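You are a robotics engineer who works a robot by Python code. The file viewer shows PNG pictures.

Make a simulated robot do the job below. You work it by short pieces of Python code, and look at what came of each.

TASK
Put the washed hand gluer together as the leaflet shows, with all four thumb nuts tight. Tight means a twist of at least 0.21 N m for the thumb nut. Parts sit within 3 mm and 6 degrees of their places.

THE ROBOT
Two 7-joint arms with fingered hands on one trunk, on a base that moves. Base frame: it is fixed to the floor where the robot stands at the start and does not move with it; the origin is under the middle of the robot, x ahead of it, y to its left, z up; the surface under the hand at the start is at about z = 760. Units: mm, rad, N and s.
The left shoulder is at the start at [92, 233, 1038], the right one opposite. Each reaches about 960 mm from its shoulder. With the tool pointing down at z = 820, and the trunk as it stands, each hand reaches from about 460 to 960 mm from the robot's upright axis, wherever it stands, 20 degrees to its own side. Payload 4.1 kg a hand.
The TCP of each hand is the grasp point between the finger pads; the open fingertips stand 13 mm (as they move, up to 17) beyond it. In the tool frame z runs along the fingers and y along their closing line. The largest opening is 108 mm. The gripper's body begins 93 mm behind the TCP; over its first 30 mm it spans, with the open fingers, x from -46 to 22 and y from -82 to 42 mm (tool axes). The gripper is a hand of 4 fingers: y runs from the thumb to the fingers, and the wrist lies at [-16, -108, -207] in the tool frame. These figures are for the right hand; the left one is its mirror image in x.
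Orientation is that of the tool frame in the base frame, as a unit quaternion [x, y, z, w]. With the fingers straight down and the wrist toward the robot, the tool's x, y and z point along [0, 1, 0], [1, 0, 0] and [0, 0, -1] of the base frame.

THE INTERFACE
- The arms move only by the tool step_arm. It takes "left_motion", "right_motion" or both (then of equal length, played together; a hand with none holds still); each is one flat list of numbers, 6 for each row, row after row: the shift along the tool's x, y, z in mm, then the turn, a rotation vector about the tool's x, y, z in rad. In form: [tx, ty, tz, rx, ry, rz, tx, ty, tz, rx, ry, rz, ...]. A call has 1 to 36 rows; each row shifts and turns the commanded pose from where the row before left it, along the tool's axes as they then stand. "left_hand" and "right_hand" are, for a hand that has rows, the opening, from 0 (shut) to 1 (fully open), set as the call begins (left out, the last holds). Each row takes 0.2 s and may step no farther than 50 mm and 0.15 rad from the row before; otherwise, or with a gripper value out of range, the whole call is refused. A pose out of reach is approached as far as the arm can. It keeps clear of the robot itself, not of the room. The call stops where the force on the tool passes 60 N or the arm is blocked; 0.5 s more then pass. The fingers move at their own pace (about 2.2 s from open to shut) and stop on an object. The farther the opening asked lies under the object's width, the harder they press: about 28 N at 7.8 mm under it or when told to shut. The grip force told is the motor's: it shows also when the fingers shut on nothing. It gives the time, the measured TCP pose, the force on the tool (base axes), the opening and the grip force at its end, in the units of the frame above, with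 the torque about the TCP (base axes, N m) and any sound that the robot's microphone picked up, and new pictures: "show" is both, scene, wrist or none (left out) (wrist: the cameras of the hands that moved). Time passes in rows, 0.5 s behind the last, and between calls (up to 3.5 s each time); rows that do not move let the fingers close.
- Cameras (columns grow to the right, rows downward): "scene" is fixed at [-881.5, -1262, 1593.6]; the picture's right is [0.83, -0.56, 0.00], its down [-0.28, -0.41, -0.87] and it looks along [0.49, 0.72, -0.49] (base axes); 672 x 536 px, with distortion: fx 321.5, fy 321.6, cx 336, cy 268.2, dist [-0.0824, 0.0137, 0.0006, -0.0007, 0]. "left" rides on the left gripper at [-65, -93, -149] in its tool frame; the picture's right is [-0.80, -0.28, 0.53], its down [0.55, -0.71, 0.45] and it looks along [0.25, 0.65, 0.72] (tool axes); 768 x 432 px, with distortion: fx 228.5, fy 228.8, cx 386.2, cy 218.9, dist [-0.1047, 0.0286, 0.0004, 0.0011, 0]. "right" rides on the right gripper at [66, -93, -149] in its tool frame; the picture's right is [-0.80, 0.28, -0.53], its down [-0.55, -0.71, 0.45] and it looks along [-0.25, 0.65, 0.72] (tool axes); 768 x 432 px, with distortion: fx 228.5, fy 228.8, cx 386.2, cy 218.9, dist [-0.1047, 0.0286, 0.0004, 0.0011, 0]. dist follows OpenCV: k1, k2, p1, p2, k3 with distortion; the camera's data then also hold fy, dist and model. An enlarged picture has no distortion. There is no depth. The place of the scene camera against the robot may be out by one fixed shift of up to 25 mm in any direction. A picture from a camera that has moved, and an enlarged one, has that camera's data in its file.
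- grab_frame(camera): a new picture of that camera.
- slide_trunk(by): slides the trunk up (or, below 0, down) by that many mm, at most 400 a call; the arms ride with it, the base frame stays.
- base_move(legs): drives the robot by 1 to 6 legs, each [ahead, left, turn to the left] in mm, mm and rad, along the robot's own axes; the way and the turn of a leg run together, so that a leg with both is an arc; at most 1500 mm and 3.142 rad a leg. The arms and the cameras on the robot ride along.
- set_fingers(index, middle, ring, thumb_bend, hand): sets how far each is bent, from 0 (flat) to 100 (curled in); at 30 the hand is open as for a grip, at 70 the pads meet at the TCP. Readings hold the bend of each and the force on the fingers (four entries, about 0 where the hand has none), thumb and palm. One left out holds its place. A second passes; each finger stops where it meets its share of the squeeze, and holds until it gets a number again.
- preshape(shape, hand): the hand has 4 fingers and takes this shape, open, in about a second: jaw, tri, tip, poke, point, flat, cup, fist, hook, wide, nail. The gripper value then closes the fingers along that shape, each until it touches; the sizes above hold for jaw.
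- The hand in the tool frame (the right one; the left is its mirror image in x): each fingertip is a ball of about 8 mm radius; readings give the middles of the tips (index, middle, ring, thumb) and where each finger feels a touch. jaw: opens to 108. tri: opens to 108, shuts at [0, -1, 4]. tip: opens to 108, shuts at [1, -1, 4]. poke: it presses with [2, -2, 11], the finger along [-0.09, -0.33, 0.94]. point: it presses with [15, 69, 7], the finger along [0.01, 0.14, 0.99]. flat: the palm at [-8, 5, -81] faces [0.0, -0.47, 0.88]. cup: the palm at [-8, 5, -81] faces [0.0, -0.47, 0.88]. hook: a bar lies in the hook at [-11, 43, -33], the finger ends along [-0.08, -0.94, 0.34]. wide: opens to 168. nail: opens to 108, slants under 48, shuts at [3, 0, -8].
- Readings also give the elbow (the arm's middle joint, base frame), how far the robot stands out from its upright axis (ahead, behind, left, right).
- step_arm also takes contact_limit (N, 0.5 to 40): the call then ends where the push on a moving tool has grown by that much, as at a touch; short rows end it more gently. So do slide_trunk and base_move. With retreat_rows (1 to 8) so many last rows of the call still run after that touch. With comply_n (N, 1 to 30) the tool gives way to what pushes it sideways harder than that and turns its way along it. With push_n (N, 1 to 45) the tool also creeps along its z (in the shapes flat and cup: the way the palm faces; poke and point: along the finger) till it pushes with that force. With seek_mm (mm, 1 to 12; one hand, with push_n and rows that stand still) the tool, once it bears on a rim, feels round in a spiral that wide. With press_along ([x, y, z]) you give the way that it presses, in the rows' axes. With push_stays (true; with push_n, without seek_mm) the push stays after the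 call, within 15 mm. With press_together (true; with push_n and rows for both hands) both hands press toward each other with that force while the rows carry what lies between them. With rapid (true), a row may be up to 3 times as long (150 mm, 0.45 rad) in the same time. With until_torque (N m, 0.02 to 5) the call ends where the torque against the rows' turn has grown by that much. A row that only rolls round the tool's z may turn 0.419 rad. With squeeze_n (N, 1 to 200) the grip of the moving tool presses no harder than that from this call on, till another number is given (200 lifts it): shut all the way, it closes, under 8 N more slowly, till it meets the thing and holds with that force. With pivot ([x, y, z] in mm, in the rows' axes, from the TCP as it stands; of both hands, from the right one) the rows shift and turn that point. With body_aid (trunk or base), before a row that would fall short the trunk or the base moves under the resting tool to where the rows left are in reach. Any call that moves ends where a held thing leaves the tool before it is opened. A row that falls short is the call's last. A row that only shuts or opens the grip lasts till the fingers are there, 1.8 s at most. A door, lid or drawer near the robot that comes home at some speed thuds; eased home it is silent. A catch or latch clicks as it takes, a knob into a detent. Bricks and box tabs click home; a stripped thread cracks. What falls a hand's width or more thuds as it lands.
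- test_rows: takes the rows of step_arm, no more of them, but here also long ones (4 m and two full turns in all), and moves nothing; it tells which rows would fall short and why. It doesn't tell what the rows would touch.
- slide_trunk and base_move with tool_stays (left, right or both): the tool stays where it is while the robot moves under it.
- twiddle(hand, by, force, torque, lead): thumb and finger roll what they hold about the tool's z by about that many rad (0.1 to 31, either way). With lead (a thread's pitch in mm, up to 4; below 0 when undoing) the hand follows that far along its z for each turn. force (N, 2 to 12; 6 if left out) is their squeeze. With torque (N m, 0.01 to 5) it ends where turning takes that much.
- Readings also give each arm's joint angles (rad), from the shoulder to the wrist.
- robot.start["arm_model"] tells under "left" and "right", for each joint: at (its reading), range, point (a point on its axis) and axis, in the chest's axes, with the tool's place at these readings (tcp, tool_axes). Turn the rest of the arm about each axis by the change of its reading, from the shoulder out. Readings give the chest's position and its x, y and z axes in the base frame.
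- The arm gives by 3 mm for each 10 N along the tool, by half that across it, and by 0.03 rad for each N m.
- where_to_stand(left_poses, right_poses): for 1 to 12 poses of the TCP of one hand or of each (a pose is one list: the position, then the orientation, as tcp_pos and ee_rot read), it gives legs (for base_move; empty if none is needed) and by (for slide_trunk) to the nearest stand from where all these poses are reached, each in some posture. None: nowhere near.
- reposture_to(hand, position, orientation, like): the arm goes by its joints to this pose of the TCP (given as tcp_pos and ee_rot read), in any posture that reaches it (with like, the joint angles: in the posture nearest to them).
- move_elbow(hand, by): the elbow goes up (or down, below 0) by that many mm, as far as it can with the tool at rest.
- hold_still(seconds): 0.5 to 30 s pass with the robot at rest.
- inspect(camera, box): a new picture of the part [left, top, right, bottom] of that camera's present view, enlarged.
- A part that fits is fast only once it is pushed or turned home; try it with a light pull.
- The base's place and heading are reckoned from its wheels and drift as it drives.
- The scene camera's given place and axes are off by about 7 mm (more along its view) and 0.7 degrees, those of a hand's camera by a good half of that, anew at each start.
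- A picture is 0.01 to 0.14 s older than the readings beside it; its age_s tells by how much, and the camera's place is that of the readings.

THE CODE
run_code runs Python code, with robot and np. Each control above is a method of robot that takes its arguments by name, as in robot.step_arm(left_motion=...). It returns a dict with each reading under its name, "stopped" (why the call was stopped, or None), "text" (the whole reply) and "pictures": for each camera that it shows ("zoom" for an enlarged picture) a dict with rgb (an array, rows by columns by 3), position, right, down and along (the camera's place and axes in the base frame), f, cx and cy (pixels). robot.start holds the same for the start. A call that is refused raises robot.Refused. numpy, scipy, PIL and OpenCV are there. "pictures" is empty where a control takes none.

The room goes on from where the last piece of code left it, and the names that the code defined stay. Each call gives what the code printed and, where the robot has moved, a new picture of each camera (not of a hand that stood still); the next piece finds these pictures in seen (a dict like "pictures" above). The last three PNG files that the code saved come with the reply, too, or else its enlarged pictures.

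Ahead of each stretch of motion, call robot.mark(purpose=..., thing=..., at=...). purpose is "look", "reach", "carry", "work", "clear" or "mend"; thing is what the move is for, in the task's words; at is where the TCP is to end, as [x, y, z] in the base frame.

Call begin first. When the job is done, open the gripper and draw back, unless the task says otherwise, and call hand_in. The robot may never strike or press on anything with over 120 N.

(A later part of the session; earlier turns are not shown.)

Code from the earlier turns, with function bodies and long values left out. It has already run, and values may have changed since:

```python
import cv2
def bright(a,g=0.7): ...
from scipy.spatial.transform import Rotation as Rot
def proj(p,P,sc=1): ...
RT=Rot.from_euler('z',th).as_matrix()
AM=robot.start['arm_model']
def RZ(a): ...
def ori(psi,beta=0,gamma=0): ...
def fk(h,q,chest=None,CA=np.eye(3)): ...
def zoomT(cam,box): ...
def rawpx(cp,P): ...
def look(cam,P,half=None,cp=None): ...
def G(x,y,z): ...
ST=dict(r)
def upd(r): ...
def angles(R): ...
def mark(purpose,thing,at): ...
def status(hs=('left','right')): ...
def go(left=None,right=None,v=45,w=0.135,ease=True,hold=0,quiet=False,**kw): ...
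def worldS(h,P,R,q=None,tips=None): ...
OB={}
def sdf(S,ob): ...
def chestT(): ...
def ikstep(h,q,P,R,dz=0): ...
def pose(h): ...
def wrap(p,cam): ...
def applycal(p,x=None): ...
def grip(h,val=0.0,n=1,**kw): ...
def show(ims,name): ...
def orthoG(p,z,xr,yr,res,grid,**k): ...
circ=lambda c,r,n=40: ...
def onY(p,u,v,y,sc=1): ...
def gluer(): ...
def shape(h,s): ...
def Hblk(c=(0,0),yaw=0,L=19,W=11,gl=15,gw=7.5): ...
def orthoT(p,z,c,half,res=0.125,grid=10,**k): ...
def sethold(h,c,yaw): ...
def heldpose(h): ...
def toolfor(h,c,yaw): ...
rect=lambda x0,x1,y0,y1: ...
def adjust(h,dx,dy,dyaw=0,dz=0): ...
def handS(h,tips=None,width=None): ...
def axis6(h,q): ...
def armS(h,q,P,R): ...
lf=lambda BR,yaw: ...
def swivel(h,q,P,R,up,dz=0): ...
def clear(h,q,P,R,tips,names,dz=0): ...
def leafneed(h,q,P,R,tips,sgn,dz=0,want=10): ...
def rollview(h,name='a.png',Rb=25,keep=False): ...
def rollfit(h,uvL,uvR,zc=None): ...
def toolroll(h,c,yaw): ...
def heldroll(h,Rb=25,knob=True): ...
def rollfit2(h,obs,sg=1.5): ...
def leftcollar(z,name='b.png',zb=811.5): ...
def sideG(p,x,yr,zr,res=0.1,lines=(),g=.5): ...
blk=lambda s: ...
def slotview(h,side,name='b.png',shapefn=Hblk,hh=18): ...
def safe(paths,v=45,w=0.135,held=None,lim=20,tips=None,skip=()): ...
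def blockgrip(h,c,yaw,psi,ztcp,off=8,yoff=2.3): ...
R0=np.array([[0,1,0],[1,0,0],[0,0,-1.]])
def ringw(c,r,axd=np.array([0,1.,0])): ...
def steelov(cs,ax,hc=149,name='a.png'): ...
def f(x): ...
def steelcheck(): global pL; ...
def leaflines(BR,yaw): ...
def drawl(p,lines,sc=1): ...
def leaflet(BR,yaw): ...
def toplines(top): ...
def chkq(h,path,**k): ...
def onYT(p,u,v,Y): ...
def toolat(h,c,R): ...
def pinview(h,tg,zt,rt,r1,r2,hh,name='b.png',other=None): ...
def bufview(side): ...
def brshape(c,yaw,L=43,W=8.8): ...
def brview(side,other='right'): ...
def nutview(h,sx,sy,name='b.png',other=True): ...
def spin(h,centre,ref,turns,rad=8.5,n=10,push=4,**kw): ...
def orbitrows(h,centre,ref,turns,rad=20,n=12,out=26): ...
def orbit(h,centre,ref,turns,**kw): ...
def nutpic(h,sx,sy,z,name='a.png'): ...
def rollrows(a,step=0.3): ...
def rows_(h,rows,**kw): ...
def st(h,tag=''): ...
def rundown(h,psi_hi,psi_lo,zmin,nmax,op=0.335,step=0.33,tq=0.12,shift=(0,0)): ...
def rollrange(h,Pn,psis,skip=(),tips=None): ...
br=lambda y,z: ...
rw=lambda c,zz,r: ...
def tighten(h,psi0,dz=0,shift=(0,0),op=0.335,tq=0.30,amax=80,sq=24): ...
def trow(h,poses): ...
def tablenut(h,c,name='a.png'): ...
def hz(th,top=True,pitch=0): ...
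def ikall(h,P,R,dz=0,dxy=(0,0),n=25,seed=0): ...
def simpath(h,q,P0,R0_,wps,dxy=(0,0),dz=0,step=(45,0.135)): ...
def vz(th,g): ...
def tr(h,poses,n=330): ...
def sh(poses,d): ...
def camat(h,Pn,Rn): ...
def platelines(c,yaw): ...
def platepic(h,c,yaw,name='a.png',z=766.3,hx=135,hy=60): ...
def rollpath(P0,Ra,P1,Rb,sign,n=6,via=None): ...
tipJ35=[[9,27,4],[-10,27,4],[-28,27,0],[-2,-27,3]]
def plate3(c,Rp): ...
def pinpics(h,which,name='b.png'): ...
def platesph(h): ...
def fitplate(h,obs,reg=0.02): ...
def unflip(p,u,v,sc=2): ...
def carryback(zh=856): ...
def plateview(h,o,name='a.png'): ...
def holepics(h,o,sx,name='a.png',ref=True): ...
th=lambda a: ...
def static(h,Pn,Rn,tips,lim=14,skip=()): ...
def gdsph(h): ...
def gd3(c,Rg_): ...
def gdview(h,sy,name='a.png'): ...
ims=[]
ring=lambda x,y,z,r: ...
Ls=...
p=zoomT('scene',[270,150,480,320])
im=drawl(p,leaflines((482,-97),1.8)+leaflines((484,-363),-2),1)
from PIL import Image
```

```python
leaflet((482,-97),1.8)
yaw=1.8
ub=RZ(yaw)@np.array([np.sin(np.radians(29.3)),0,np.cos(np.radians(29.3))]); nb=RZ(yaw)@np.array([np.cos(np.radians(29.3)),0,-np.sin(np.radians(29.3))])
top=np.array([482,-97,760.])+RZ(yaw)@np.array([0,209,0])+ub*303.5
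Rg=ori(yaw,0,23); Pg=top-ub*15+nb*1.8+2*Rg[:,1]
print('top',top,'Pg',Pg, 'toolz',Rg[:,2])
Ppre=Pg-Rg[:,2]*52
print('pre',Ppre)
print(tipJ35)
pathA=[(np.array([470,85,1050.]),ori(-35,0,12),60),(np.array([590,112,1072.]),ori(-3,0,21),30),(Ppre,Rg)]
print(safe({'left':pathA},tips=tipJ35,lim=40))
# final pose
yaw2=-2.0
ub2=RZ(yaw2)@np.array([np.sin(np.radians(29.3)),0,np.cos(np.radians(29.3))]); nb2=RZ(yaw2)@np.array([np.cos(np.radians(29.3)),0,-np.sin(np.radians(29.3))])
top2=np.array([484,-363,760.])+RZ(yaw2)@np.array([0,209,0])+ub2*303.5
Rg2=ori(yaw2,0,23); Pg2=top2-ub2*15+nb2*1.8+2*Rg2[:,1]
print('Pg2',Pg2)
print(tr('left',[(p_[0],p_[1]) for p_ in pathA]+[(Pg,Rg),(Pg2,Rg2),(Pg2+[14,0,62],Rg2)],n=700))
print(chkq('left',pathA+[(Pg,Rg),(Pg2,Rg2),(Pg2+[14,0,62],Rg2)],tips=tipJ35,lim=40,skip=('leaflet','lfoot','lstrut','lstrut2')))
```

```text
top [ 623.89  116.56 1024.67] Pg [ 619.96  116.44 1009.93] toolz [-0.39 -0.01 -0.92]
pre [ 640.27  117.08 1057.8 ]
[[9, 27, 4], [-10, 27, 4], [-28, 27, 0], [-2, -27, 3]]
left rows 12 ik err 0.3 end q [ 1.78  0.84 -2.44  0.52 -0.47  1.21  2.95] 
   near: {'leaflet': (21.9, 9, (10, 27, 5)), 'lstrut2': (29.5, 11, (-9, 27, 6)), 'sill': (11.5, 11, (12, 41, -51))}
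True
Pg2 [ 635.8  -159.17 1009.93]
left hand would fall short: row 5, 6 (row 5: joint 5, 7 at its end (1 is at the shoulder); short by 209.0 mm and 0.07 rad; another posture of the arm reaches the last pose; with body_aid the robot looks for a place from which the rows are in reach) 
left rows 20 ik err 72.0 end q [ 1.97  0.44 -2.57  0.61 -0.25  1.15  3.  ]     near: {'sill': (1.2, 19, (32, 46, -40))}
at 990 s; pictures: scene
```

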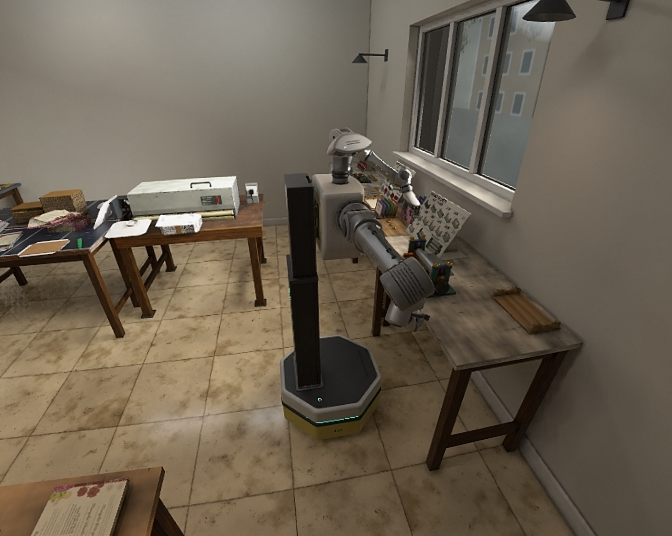

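```python
rg=np.array(AM['left']['range'])
qn=np.array(ST['left_joint angles'])
def follow(q,seq,dz=0):
    em=0; mg=9; qs=[]
    for P,R in seq:
        q,e=ikstep('left',q,P,R,dz); em=max(em,e); mg=min(mg,np.min(np.minimum(q-rg[:,0],rg[:,1]-q))); qs.append(q)
    return qs,em,mg
def lin(a,b,n):
    (P,R),(Q,S)=a,b; rv=Rot.from_matrix(R.T@S).as_rotvec()
    return [(P+(Q-P)*t,R@Rot.from_rotvec(rv*t).as_matrix()) for t in np.linspace(0,1,n+1)[1:]]
seq=lin((Ppre,Rg),(Pg,Rg),3)+lin((Pg,Rg),(Pg2,Rg2),14)+lin((Pg2,Rg2),(Pg2+[10,0,55],Rg2),3)
rng=np.random.default_rng(0); sols=[]
for k in range(70):
    q=rg[:,0]+(rg[:,1]-rg[:,0])*rng.uniform(.1,.9,7)
    for it in range(8): q,e=ikstep('left',q,Ppre,Rg)
    if e<1 and not any(np.abs(q-s).max()<.25 for s in sols): sols.append(q)
ch,CA=chestT()
for q in sols:
    qs,em,mg=follow(q,seq)
    print(q.round(2),'->',qs[-1].round(2),'err',round(em,1),'margin',round(mg,2),'elbow',fk('left',q,ch,CA)[2][3].round(),'dq',np.abs(q-qn).max().round(2))
```

```text
[ 1.7   0.32  1.83  0.4  -1.5  -1.48 -0.35] -> [ 1.8  -0.11  1.69  0.5  -1.38 -1.52 -0.07] err 0.4 margin 0.2 elbow [ 329.  -21. 1250.] dq 3.96
[ 1.78  0.36  2.3   0.41 -1.98 -1.37 -0.34] -> [ 1.86 -0.09  1.96  0.5  -1.62 -1.45 -0.07] err 0.5 margin 0.23 elbow [ 326.  -19. 1270.] dq 4.44
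[1.38 0.38 0.96 0.78 2.56 1.83 2.6 ] -> [ 1.63 -0.15  1.35  0.96  2.06  1.72  2.71] err 0.5 margin 0.15 elbow [ 326.   26. 1156.] dq 3.28
[ 1.3   0.68 -0.43  0.84  0.86 -1.77  0.21] -> [ 1.45  0.41 -0.71  0.95  1.01 -1.76  0.62] err 0.5 margin 0.21 elbow [ 304.  103. 1164.] dq 2.43
[ 1.79  0.89 -1.94  0.88  2.1  -1.2   0.27] -> [ 1.81  0.58 -1.68  0.99  1.85 -1.29  0.7 ] err 0.4 margin 0.62 elbow [ 279.  116. 1314.] dq 2.82
[ 1.89  0.8  -2.28  0.81  2.43 -1.11  0.14] -> [ 1.89  0.56 -1.86  0.97  2.02 -1.2   0.66] err 0.5 margin 0.29 elbow [ 286.   82. 1335.] dq 3.15
[ 1.35  0.69 -0.02  0.51 -2.68  1.72  2.95] -> [ 1.42  0.27  0.09  0.66 -2.86  1.82  3.  ] err 56.8 margin 0.0 elbow [ 302.  109. 1189.] dq 2.12
[ 1.48  0.34  0.73  0.53 -0.4  -1.73 -0.24] -> [ 1.59 -0.08  0.8   0.59 -0.58 -1.74  0.03] err 0.5 margin 0.2 elbow [ 332.   -6. 1192.] dq 2.87
[ 1.77  0.84 -2.4   0.51 -0.5   1.22  2.95] -> [ 1.99  0.45 -2.57  0.67 -0.24  1.11  3.  ] err 77.1 margin 0.0 elbow [ 287.  112. 1296.] dq 1.39
[1.78 0.28 2.02 0.92 1.5  1.41 2.34] -> [ 1.89 -0.14  1.98  1.    1.56  1.44  2.63] err 0.5 margin 0.18 elbow [ 327.  -45. 1270.] dq 4.16
[1.49 0.28 1.31 0.87 2.18 1.74 2.45] -> [ 1.71 -0.17  1.55  0.99  1.89  1.64  2.66] err 0.5 margin 0.15 elbow [ 333.  -15. 1179.] dq 3.45
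[ 1.65  0.31  1.52  0.41 -1.2  -1.55 -0.34] -> [ 1.75 -0.11  1.47  0.51 -1.18 -1.58 -0.06] err 0.5 margin 0.19 elbow [ 331.  -20. 1237.] dq 3.66
[ 1.7   0.86 -2.07  0.45 -0.81  1.3   3.  ] -> [ 1.99  0.45 -2.57  0.67 -0.24  1.11  3.  ] err 77.1 margin 0.0 elbow [ 288.  119. 1278.] dq 1.44
[ 1.31  0.54 -0.07  0.75  0.47 -1.84  0.05] -> [ 1.4   0.24 -0.32  0.87  0.59 -1.87  0.46] err 0.5 margin 0.08 elbow [ 318.   60. 1154.] dq 2.49
[ 1.39  0.75 -0.35  0.45 -2.37  1.65  3.  ] -> [ 1.42  0.27  0.09  0.66 -2.86  1.82  3.  ] err 56.8 margin 0.0 elbow [ 299.  117. 1207.] dq 1.79
[ 1.39  0.4   0.35  0.63  0.   -1.81 -0.13] -> [ 1.5  -0.02  0.43  0.66 -0.22 -1.83  0.13] err 0.5 margin 0.1 elbow [ 328.   17. 1168.] dq 2.48
at 990 s; pictures: none, as the robot has not moved
```

```python
def jpath(q0,q1,n=40,lim=60,tips=tipJ35,verbose=True):
    ch,CA=chestT(); worst={}; Ps=[]
    for k,t in enumerate(np.linspace(0,1,n+1)):
        q=q0+(q1-q0)*t; P,R,_=fk('left',q,ch,CA); Ps.append(np.r_[P,angles(R)])
        S=worldS('left',P,R,q,tips)
        for nme,ob in OB.items():
            d=sdf(S,ob).min()
            if d<worst.get(nme,(lim,))[0]: worst[nme]=(round(float(d)),k)
    Ps=np.array(Ps); a,b=Ps[0,:3],Ps[-1,:3]; u=(b-a)/np.linalg.norm(b-a); dev=np.linalg.norm(np.cross(Ps[:,:3]-a,u),axis=1).max()
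    if verbose: print(Ps[::4].round())
    print('dev',round(dev),'zmin',Ps[:,2].min().round(),'near',worst)
qs_=np.array([1.79,0.89,-1.94,0.88,2.1,-1.2,0.27])
for Pt in [(590,115,1075),(540,110,1085),(480,100,1090)]:
    q=qs_.copy()
    for it in range(3): q,e=ikstep('left',q,np.array(Pt,float),Rg)
    print(Pt,q.round(2),round(e,2)); jpath(qn,q,verbose=(Pt[0]==590))
# present family with tilts
for dz in (0,-120,120):
  for be in (-40,-20,20,40):
    for ga in (15,23,29):
        R1=RZ(yaw)@R0@Rot.from_euler('x',ga,degrees=True).as_matrix()@Rot.from_euler('y',be,degrees=True).as_matrix(); R2=RZ(yaw2-yaw)@R1
        s=lin(pose('left'),(Ppre,R1),12)+lin((Ppre,R1),(Pg,R1),2)+lin((Pg,R1),(Pg2,R2),10)
        qq,em,mg=follow(qn,s,dz)
        if em<3: print(dz,be,ga,'err',round(em,1),'mg',round(mg,2),qq[-1].round(2))
```

```text
(590, 115, 1075) [ 1.89  1.07 -1.98  1.25  2.02 -1.14  0.44] 0.06
[[ 358.   50.  951.  -70.    0.    4.]
 [ 441.   29.  994.  -62.    6.   -7.]
 [ 521.   31. 1040.  -51.   10.  -16.]
 [ 591.   53. 1080.  -39.   13.  -23.]
 [ 644.   89. 1110.  -26.   14.  -26.]
 [ 677.  129. 1125.  -14.   13.  -26.]
 [ 690.  163. 1125.   -5.   13.  -22.]
 [ 684.  183. 1113.    2.   11.  -14.]
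 [ 662.  182. 1095.    5.    9.   -3.]
 [ 630.  158. 1080.    5.    6.   10.]
 [ 590.  115. 1075.    2.    0.   23.]]
dev 65 zmin 951.0 near {'leaflet': (26, 39), 'sill': (11, 30), 'wall': (35, 26), 'lstrut2': (46, 40)}
(540, 110, 1085) [ 2.01  1.2  -2.07  1.51  1.98 -1.1   0.56] 0.08
dev 79 zmin 951.0 near {'sill': (44, 27), 'leaflet': (45, 36)}
(480, 100, 1090) [ 2.14  1.32 -2.16  1.78  1.92 -1.06  0.69] 0.1
dev 99 zmin 951.0 near {}
0 -40 15 err 0.0 mg 0.08 [ 1.87  0.81 -2.43  1.27  0.3   0.47  2.91]
0 -40 23 err 0.5 mg 0.0 [ 1.89  0.72 -2.56  1.14  0.36  0.68  3.  ]
120 -40 15 err 0.0 mg 0.19 [ 1.6   0.77 -2.26  1.18  0.24  0.37  2.82]
120 -40 23 err 0.2 mg 0.08 [ 1.64  0.68 -2.42  1.05  0.32  0.57  2.92]
at 990 s; pictures: none, as the robot has not moved
```

```python
Pt=np.array([505.,105,1090]); q=qs_.copy()
for it in range(3): q,e=ikstep('left',q,Pt,Rg)
print(q.round(2)); jpath(qn,q,verbose=False,lim=90)
mark('reach','leaflet stand',Pg)
r=upd(robot.reposture_to(hand='left',position=[float(v) for v in RT@Pt],orientation=[float(v) for v in Rot.from_matrix(RT@Rg).as_quat()],like=[float(v) for v in q]))
print(r['stopped']); status(['left'])
```

```text
[ 2.1   1.27 -2.13  1.67  1.95 -1.07  0.64]
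dev 90 zmin 951.0 near {'leaflet': (59, 34), 'lstrut2': (76, 35), 'sill': (67, 26)}
None
left P [ 505.66  104.73 1090.59] ang [ 1.77 -0.1  22.97] F [-0.98  0.03 -0.2 ] M [-0.03 -0.04 -0.01] w 29.1 grip 0.1 ff [0.0, 0.0, 0.1, 0.1, 0.0, 0.1]  
   q [ 2.04  1.31 -2.03  1.69  1.9  -1.12  0.66] elbow [ 159.  220. 1381.] chest z 1174.4
at 994 s; pictures: scene, right, left
```

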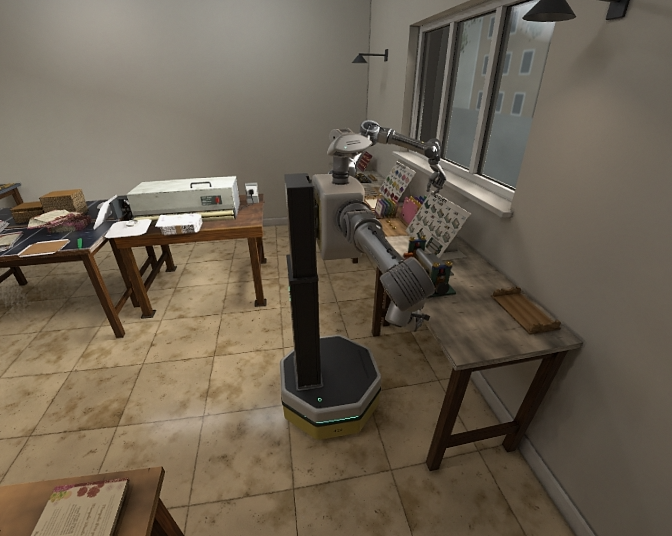

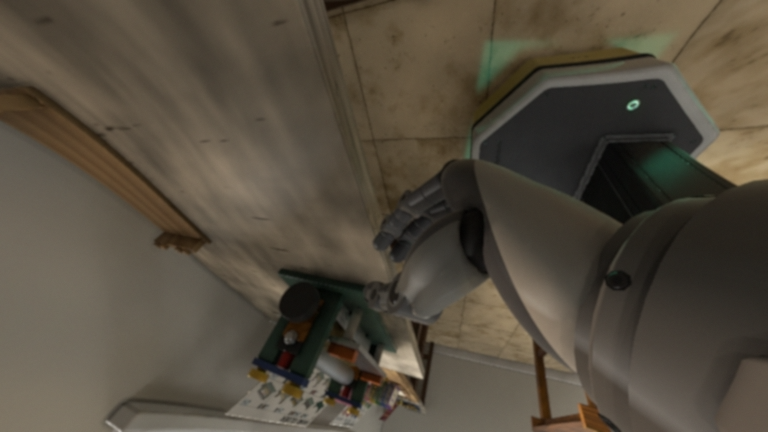

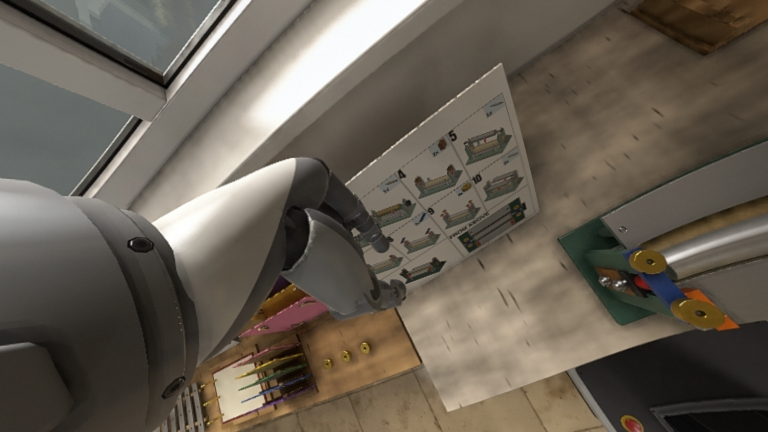

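```python
p=wrap(robot.grab_frame(camera='left')['pictures']['left'],'left')
Image.fromarray(drawl(p,leaflines((482,-97),1.8)+leaflines((484,-363),-2),2)).save('a.png')
pathB=[(np.array([610,115,1072.]),Rg,25),(Ppre,Rg,12),(Pg,Rg)]
print(safe({'left':pathB},v=25,tips=tipJ35,lim=40))
print(tr('left',[(Ppre,Rg),(Pg,Rg),(Pg2,Rg2),(Pg2+[10,0,55],Rg2)],n=500))
print(chkq('left',[(Ppre,Rg),(Pg,Rg),(Pg2,Rg2),(Pg2+[0,0,45],Rg2),(Pg2+[-120,0,80],Rg2)],tips=tipJ35,lim=40,skip=('leaflet','lfoot','lstrut','lstrut2')))
```

```text
left rows 10 ik err 0.4 end q [ 1.69  1.   -1.81  1.12  1.9  -1.13  0.42] 
   near: {'leaflet': (12.6, 9, (2, -27, 4)), 'lstrut2': (-19.2, 9, (-9, 27, 6)), 'sill': (14.7, 6, (12, 38, -60))}
True
every row is in reach 
left rows 16 ik err 0.2 end q [ 1.98  0.9  -1.76  1.71  1.83 -1.19  1.1 ]     near: {'sill': (8.2, 10, (33, 24, -95))}
at 994 s; pictures: scene, a.png
```

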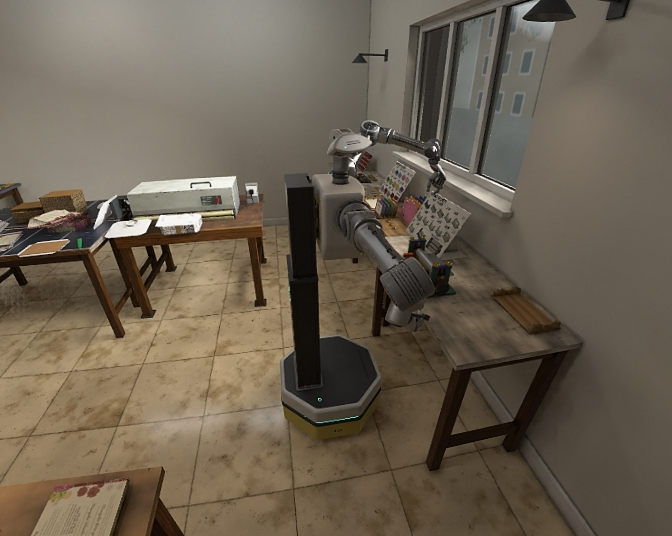

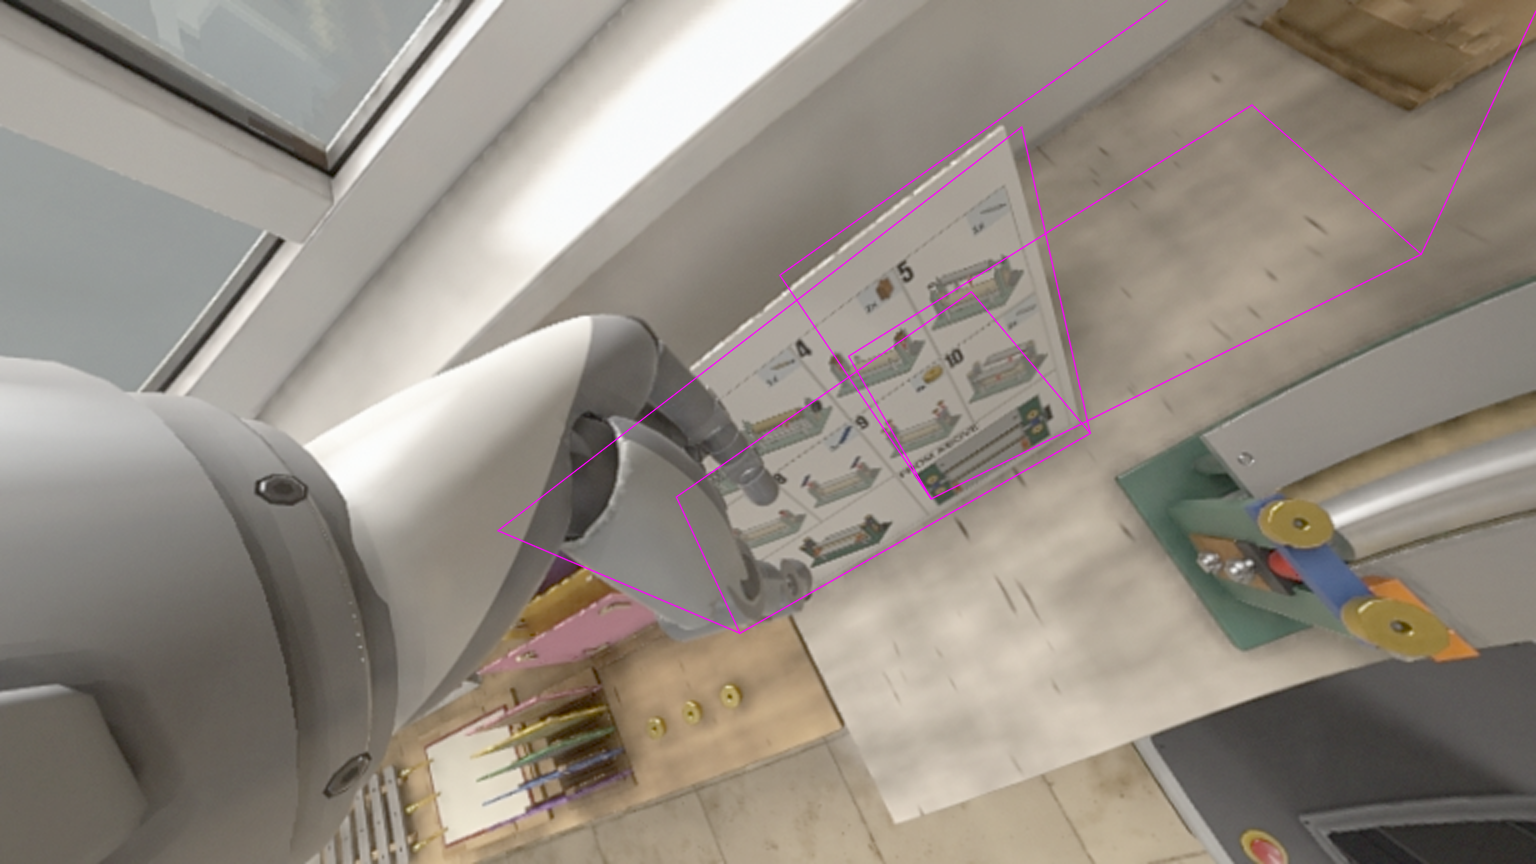

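```python
q_=applycal(p)
def onz(q_,uv,z):
    from scipy.optimize import least_squares
    f=lambda x: proj(q_,np.array([[x[0],x[1],z]]))[0]-np.array(uv)
    return least_squares(f,[550,-90]).x
print('top right',onz(q_,(1003.5/2-.25,127/2-.25),1024.7),'top pt',onz(q_,(692/2,370/2),1024.7),'bottom right',onz(q_,(1077/2,428/2),760), 'model top right', np.array([482,-97,760.])+ub*303.5)
shape('left','jaw')
r=go(left=[(np.array([600,116,1074.]),Rg,25),(Pg-Rg[:,2]*42,Rg)],v=22,hold=1,left_hand=0.3)
print(ST['left_fingertips'])
p=wrap(robot.grab_frame(camera='left')['pictures']['left'],'left')
tl=[[top+RZ(yaw)@np.array([0,t,0]) for t in np.linspace(-209,209,40)]]
Image.fromarray(drawl(p,tl,2)).save('a.png')
```

```text
top right [633.86 -83.45] top pt [626.35 130.44] bottom right [490.76 -91.05] model top right [ 630.45  -92.33 1024.67]
left P [ 636.36  116.82 1049.26] ang [ 1.8   0.2  22.99] F [ 0.99  1.27 -0.9 ] M [-0.02  0.02  0.05] w 33.5 grip 0.1 ff [0.1, 0.0, 0.1, 0.0, 0.0, 0.0]  
   q [ 1.77  0.94 -1.89  0.98  2.02 -1.18  0.33] elbow [ 269.  133. 1314.] chest z 1175.2
[[-8.4, 23.6, 4.0], [9.0, 24.3, 4.8], [27.1, 24.8, 0.0], [1.8, -24.5, 2.3]]
at 997 s; pictures: scene, right, left, a.png
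```

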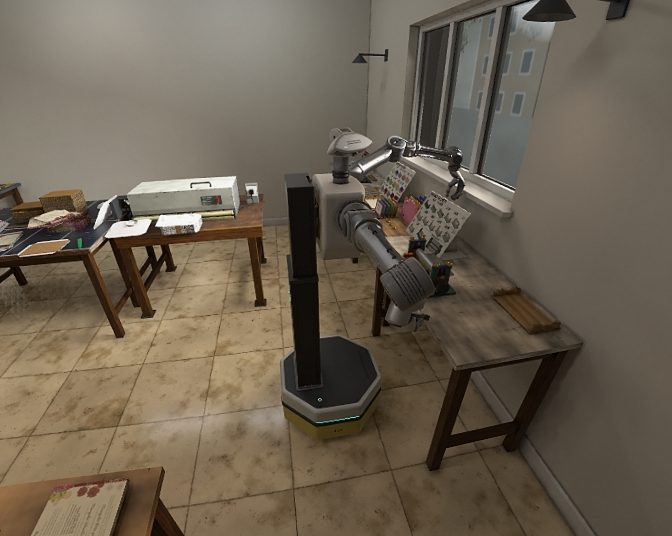

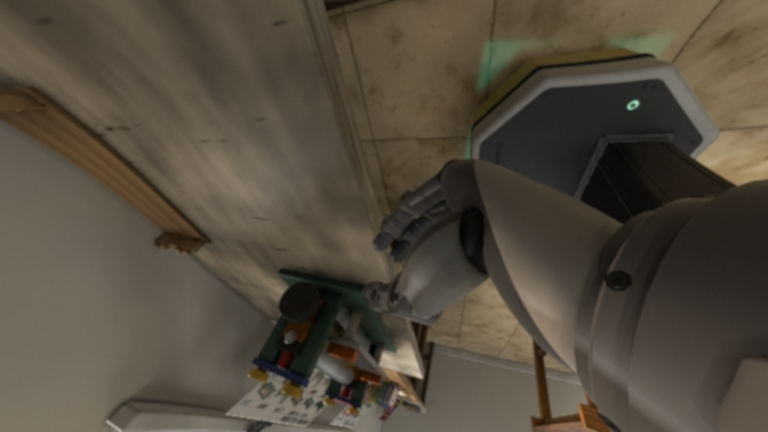

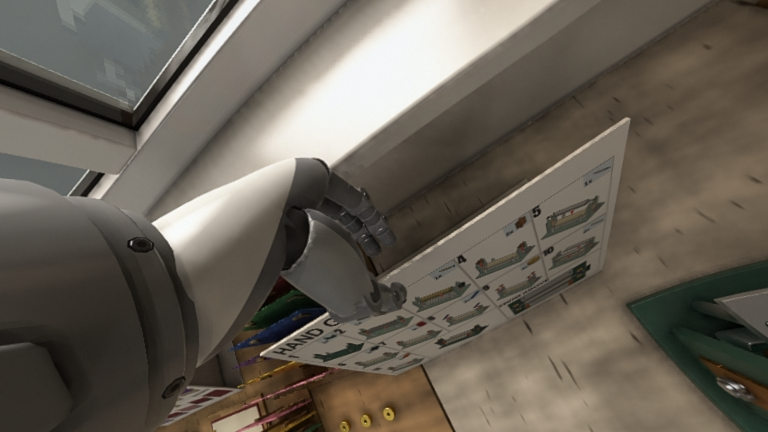

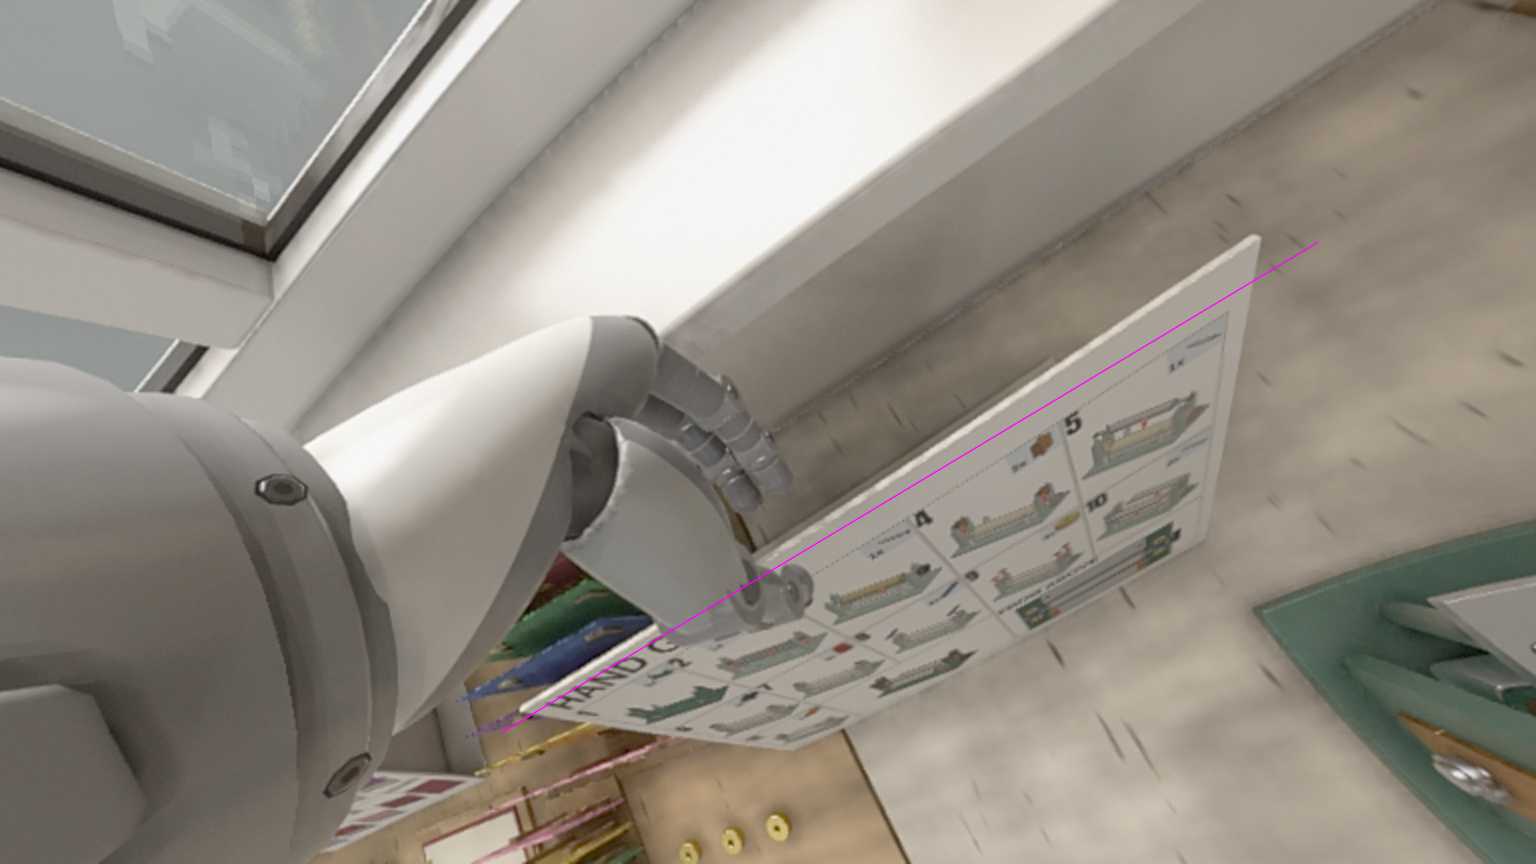

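```python
from scipy.optimize import least_squares
q2=applycal(p)
obs=[(q2,'TR',(1260,239)),(q2,'TL',(521,712)),(q2,'BR',(1207,542)),(q2,'BL',(800,750)),(q_,'TR',(1005,129)),(q_,'BR',(1077,428))]
def corners(x):
    X,Y,yw,tilt,H,W=x; R=RZ(yw); u=np.array([np.sin(np.radians(tilt)),0,np.cos(np.radians(tilt))]); o=np.array([X,Y,761.])
    return {'BR':o,'BL':o+R@[0,W,0],'TR':o+R@(u*H),'TL':o+R@(u*H+[0,W,0])}
def res(x):
    c=corners(x); return np.r_[np.concatenate([proj(qq,c[k][None])[0]-(np.array(uv)/2-.25) for qq,k,uv in obs]),(x[5]-420)*.1]
s=least_squares(res,[482,-97,1.8,29.3,300,420]); print(s.x, s.fun.round(1)); c=corners(s.x); print({k:v.round(1) for k,v in c.items()}, 'top mid',(c['TR']+c['TL'])/2)
P,R=pose('left'); print('top mid in tool',((c['TR']+c['TL'])/2-P)@R)
```

```text
[497.37 -92.05   2.63  29.03 294.81 400.25] [ 0.8  2.   0.4 -0.1  3.4  1.1 -1.4 -0.5 -3.  -1.9 -1.4 -3.  -2. ]
{'BR': array([497.4, -92.1, 761. ]), 'BL': array([479. , 307.8, 761. ]), 'TR': array([ 640.3,  -85.5, 1018.8]), 'TL': array([ 621.9,  314.3, 1018.8])} top mid [ 631.11  114.42 1018.77]
top mid in tool [-2.33  7.   30.14]
at 997 s; pictures: none, as the robot has not moved
```

```python
def tri2(obs):
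    f=lambda x: np.concatenate([proj(qq,x[None])[0]-(np.array(uv)/2-.25) for qq,uv in obs])
    s=least_squares(f,np.array([600.,-90,900])); return s.x.round(1),s.fun.round(2)
print('TR',tri2([(q2,(1260,239)),(q_,(1005,129))]))
print('BR',tri2([(q2,(1207,542)),(q_,(1077,428))]))
def crop(qq,uv,r=20,sc=10):
    u,v=int(uv[0]/2),int(uv[1]/2); return cv2.resize(bright(qq['rgb'],.7)[v-r:v+r,u-r:u+r],None,fx=sc,fy=sc,interpolation=cv2.INTER_CUBIC)
show([crop(q2,(1260,240)),crop(q_,(1004,128)),crop(q2,(1206,542)),crop(q_,(1076,428))],'a.png')
```

```text
TR (array([ 643. ,  -92.1, 1008.9]), array([-0.28,  0.61,  0.42, -0.9 ]))
BR (array([492.3, -99.8, 725.5]), array([-0.03,  0.03,  0.04, -0.04]))
at 997 s; pictures: a.png
```

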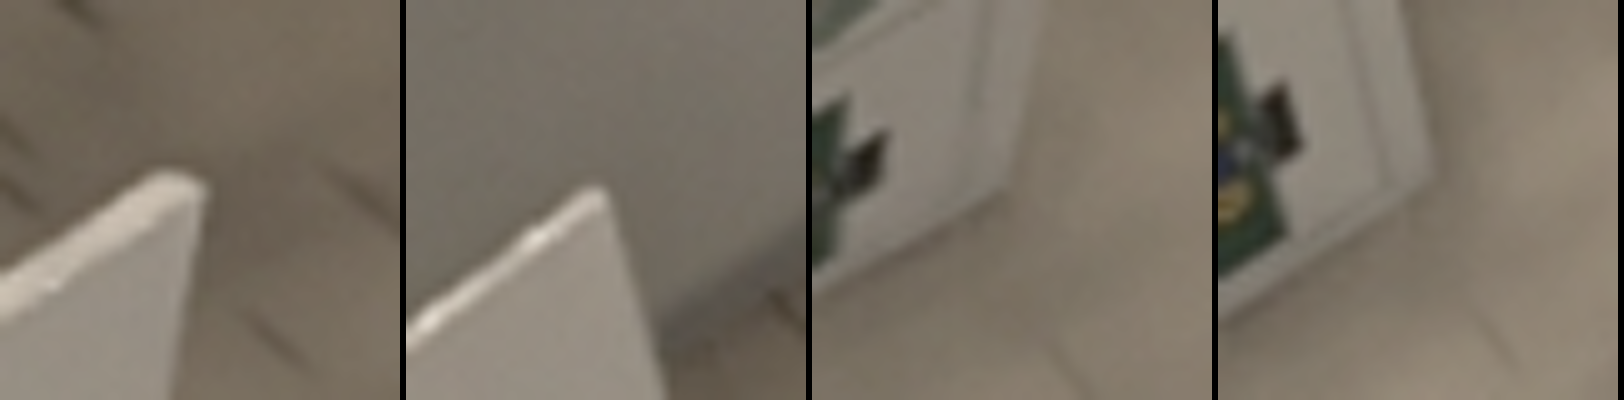

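```python
pz=zoomT('left',[230,90,660,400])
def leafl2(BR,yw):
    o=np.array([BR[0],BR[1],760.]); R=RZ(yw); u=np.array([np.sin(np.radians(29.3)),0,np.cos(np.radians(29.3))])
    c=[(0,0,0),(0,420,0),u*303.5+[0,420,0],u*303.5,(0,0,0)]
    return [[o+R@(np.array(a,float)*(1-t)+np.array(b,float)*t) for a,b in zip(c[:-1],c[1:]) for t in np.linspace(0,1,20)]]
Image.fromarray(drawl(pz,leafl2((482,-97),1.8),2)).save('a.png')
def res2(x):
    c=corners(x); return np.r_[np.concatenate([rawpx(qq,c[k])[0][0]-(np.array(uv)/2-.25) for qq,k,uv in obs]),(x[5]-420)*.1]
s=least_squares(res2,[482,-97,1.8,29.3,300,420]); print(s.x, s.fun.round(1)); c=corners(s.x); print({k:v.round(1) for k,v in c.items()}, 'top mid',(c['TR']+c['TL'])/2)
print('top mid in tool',((c['TR']+c['TL'])/2-P)@R)
```

```text
[ 485.76 -102.56    2.86   29.99  305.16  416.64] [ 0.3  0.3  1.  -0.1 -1.5  0.6 -1.   0.8 -0.6 -1.   1.4 -0.6 -0.3]
{'BR': array([ 485.8, -102.6,  761. ]), 'BL': array([465. , 313.6, 761. ]), 'TR': array([ 638.1,  -94.9, 1025.3]), 'TL': array([ 617.3,  321.2, 1025.3])} top mid [ 627.69  113.11 1025.31]
top mid in tool [-3.51  1.26 25.47]
at 997 s; pictures: a.png
```

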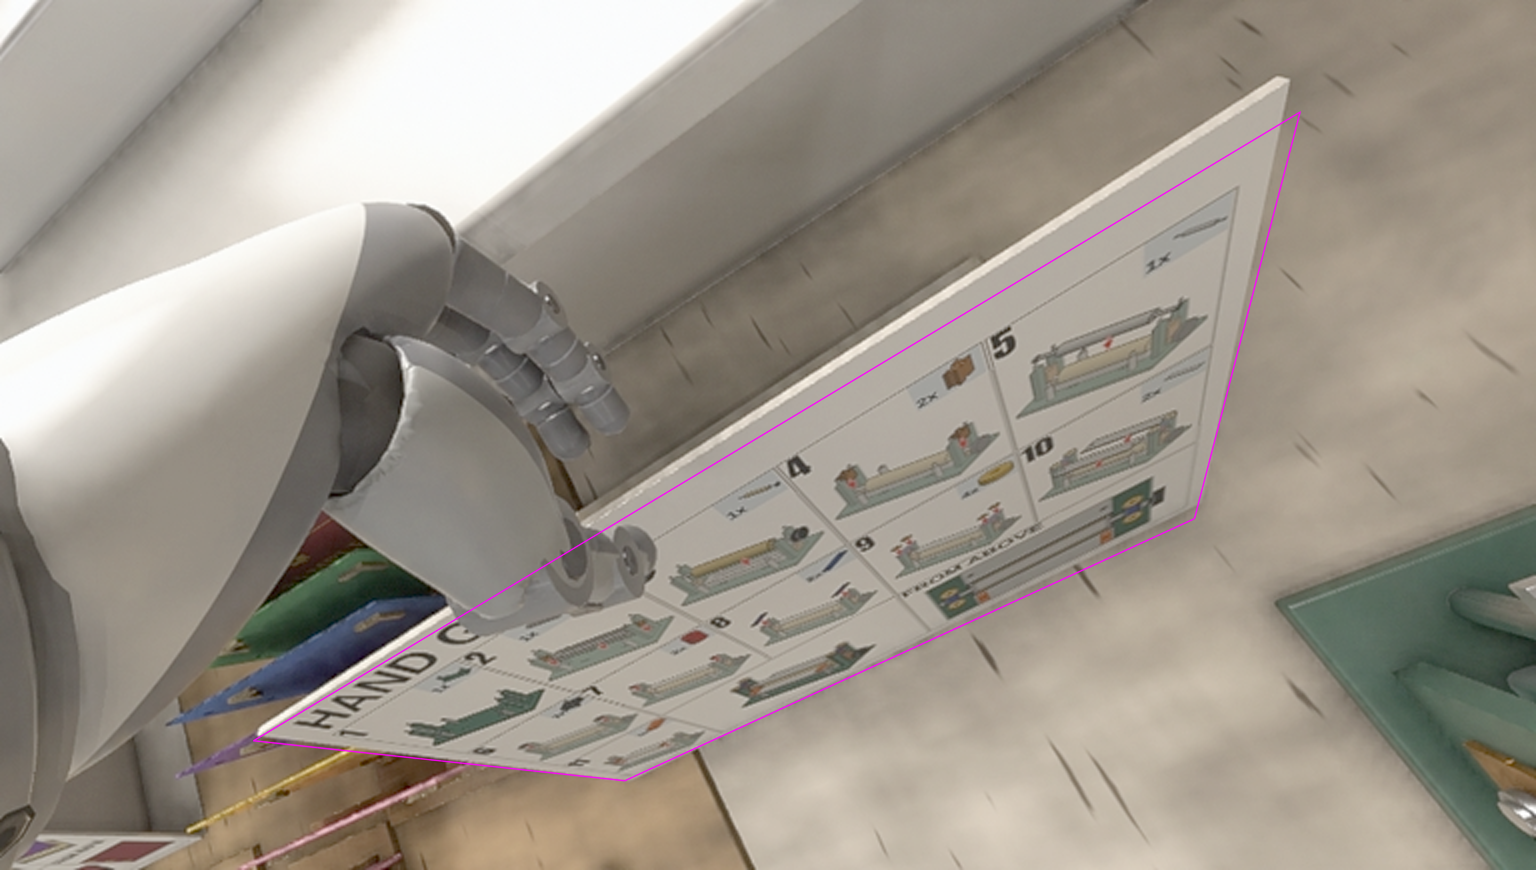

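```python
yaw=2.7
ub=RZ(yaw)@np.array([.5,0,.866]); nb=RZ(yaw)@np.array([.866,0,-.5]); top=np.array([627.3,114.5,1025.2])
Rg=ori(yaw,0,23); Pg=top-ub*15.5+nb*2.0
print(Pg)
mark('reach','leaflet stand',Pg)
r=go(left=[(Pg,Rg)],v=10,contact_limit=6)
if not r['stopped']:
    grip('left',0.0,2,squeeze_n=28)
```

```text
[ 621.29  114.22 1010.78]
left P [ 621.48  114.47 1009.82] ang [ 2.64 -0.17 22.9 ] F [-0.06 -0.89 -1.5 ] M [ 0.01  0.01 -0.01] w 33.4 grip 0.0 ff [0.1, 0.0, 0.0, 0.1, 0.0, 0.0]  
   q [ 1.77  0.99 -1.95  1.13  2.   -1.07  0.42] elbow [ 261.  146. 1311.] chest z 1173.1
left P [ 620.99  114.68 1009.34] ang [ 2.65 -0.22 22.89] F [-0.65  0.27 -0.7 ] M [-0.02  0.03 -0.05] w 0.1 grip 27.5 ff [15.2, 7.9, 4.1, 0.0, 26.3, 0.0] [[-9.1, -0.6, 4.5], [7.9, -2.0, 2.7], [27.9, -0.6, -0.7], [-1.2, -4.2, 3.4]] 
   q [ 1.77  0.99 -1.95  1.13  2.   -1.07  0.42] elbow [ 256.  153. 1310.] chest z 1173.1
   tips [[-9.1, 3.4, 4.6], [8.0, 3.9, 4.4], [28.2, 4.4, 0.9], [-1.3, -9.1, 2.6]]
at 1002 s; pictures: scene, right, left
```

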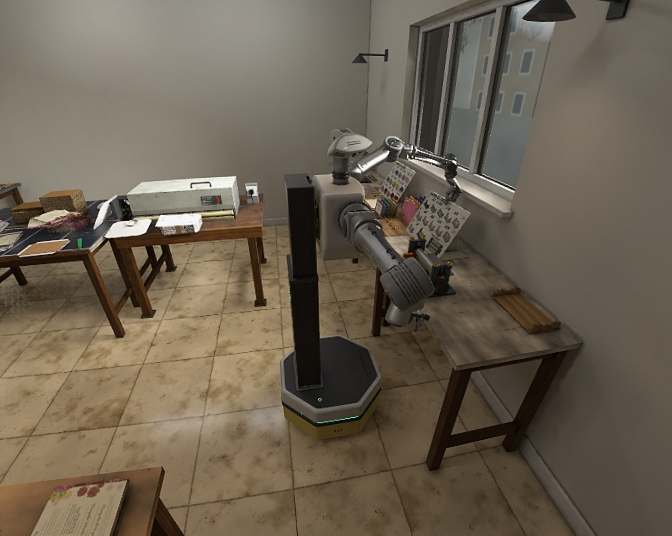

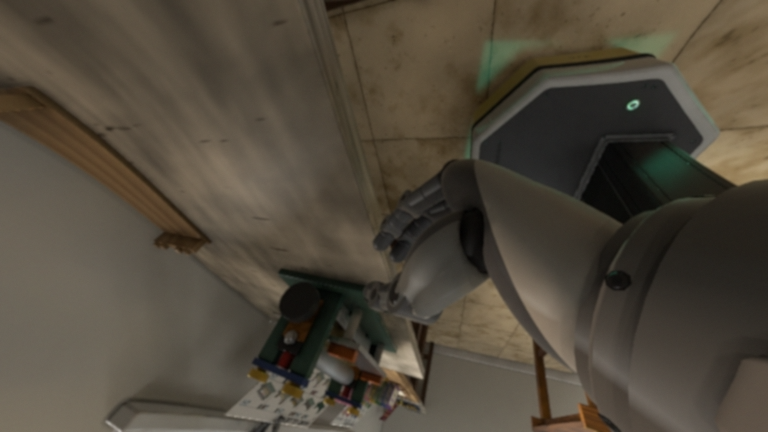

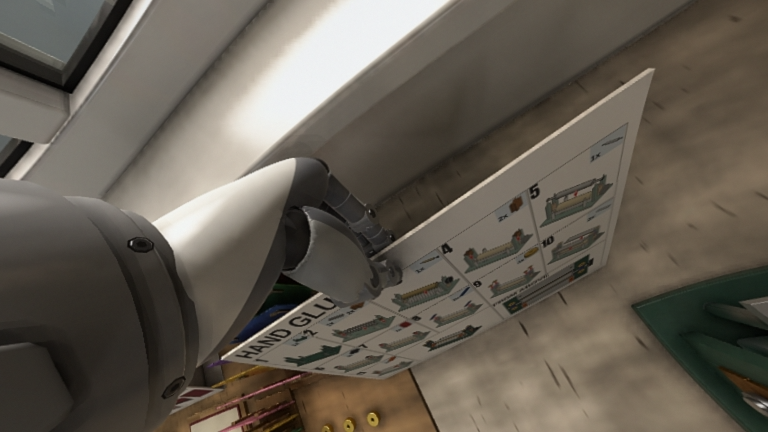

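```python
Pe=np.array([631.,-157,1010.0]); Re=ori(-1.0,0,23)
ok=safe({'left':[(Pe,Re)]},v=15,tips=[[9,4,4],[-9,4,4],[-28,4,0],[1,-9,3]],lim=40,skip=('leaflet','lfoot','lstrut','lstrut2'))
if ok:
    mark('carry','leaflet stand',Pe)
    r=go(left=[(Pe,Re)],v=15,hold=1)
    pz=zoomT('left',[200,40,720,420])
    ps=zoomT('scene',[390,160,530,310])
    show([drawl(pz,leafl2((484,-363),-2),1),drawl(ps,leafl2((484,-363),-2),1)],'a.png')
```

```text
left rows 20 ik err 0.2 end q [ 1.75  0.64 -1.7   1.16  1.78 -1.2   0.83] 
   near: {'sill': (12.2, 19, (33, 24, -95))}
left P [ 633.03 -156.76 1009.63] ang [-1.02  0.19 22.85] F [ 0.78 -0.32  0.5 ] M [-0.06 -0.02 -0.07] w 0.1 grip 27.5 ff [15.3, 7.5, 3.9, 0.1, 25.8, 0.0] [[-9.2, -0.6, 4.2], [9.2, -0.9, 2.6], [27.1, -1.7, -0.6], [-0.8, -3.9, 2.7]] 
   q [ 1.87  0.62 -1.93  1.18  1.96 -1.06  0.8 ] elbow [ 310.   11. 1324.] chest z 1176.9
at 1008 s; pictures: scene, right, left, a.png
```

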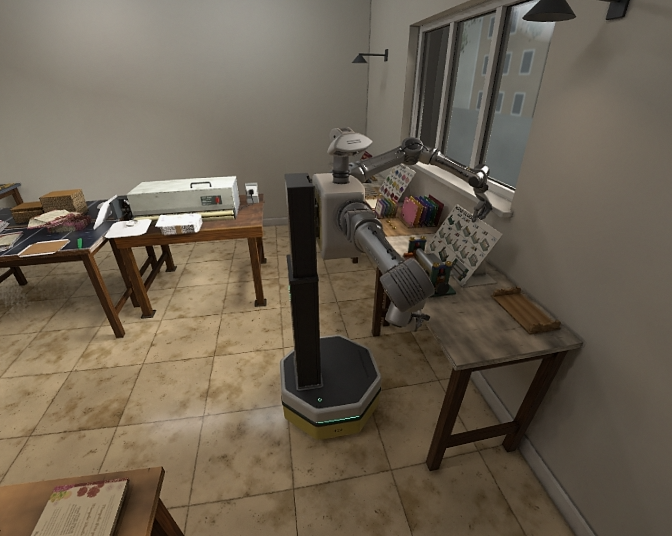

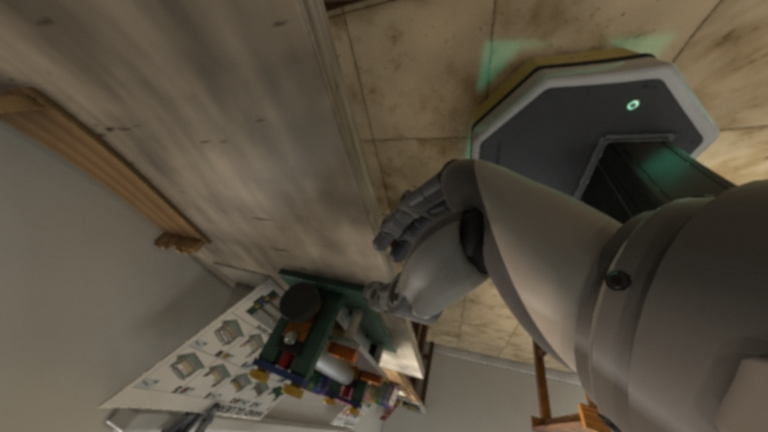

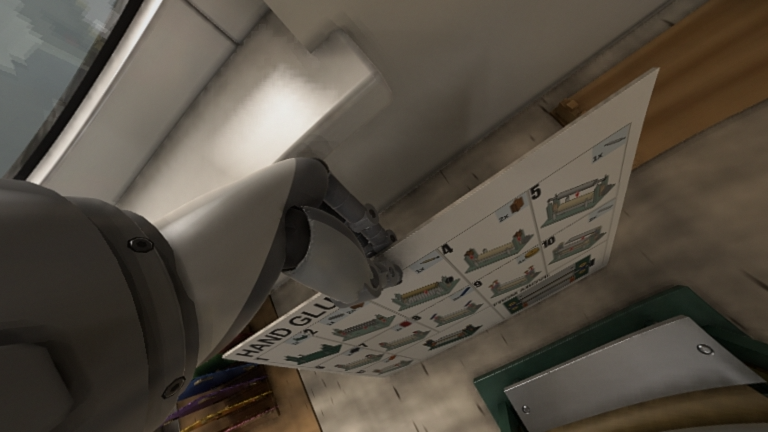

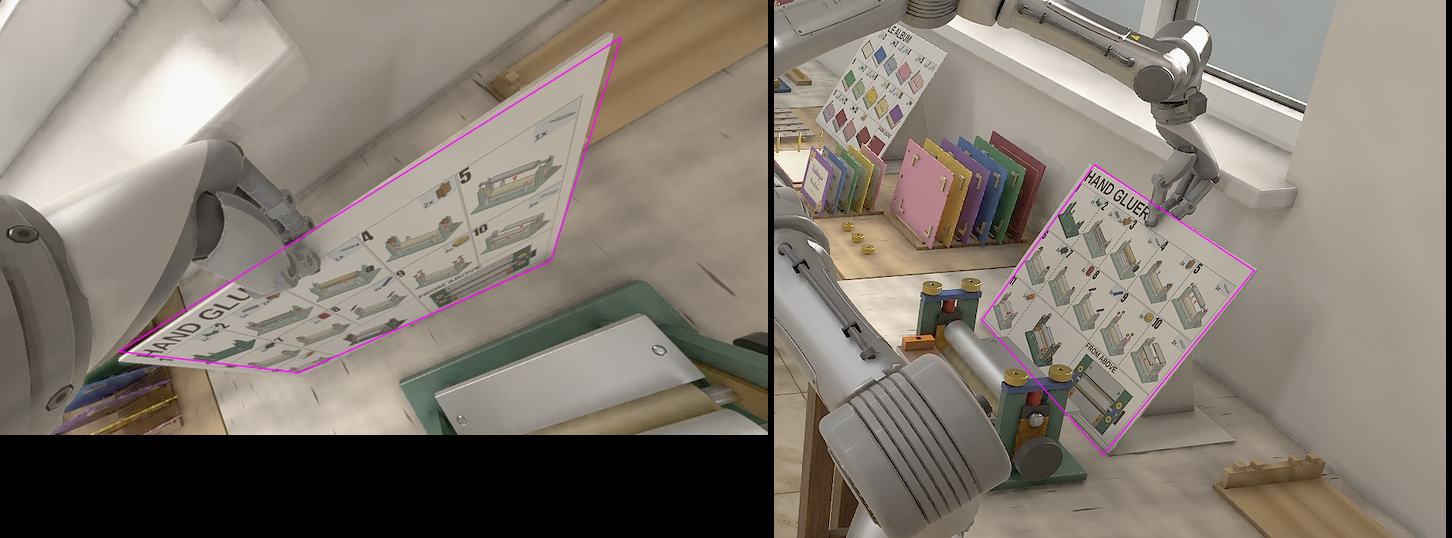

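```python
a=robot.start['pictures']['scene']['rgb']; b=robot.grab_frame(camera='scene')['pictures']['scene']['rgb']
cr=lambda im: cv2.resize(bright(im,.7)[170:350,380:590],None,fx=4,fy=4,interpolation=cv2.INTER_CUBIC)
show([cr(a),cr(b)],'a.png')
leaflet((485,-362),-1)
P,R=pose('left')
tip30=[[9,23,4],[-10,23,4],[-28,23,0],[-2,-23,3]]
pathC=[(P+[8,0,34],R,6),(P+[6,0,56],ori(-1,0,19),14),(np.array([540,-130,1085.]),ori(-1,0,12),30),(np.array([380,40,1090.]),ori(-5,0,5))]
print(safe({'left':pathC},v=14,tips=tip30,lim=40,skip=('lstrut2',)))
```

```text
left rows 30 ik err 0.4 end q [ 1.88  1.7  -1.75  2.43  1.34 -1.06  1.12] 
   near: {'leaflet': (8.8, 1, (28, 23, 1)), 'sill': (9.3, 0, (33, 24, -95))}
True
at 1008 s; pictures: scene, a.png
```

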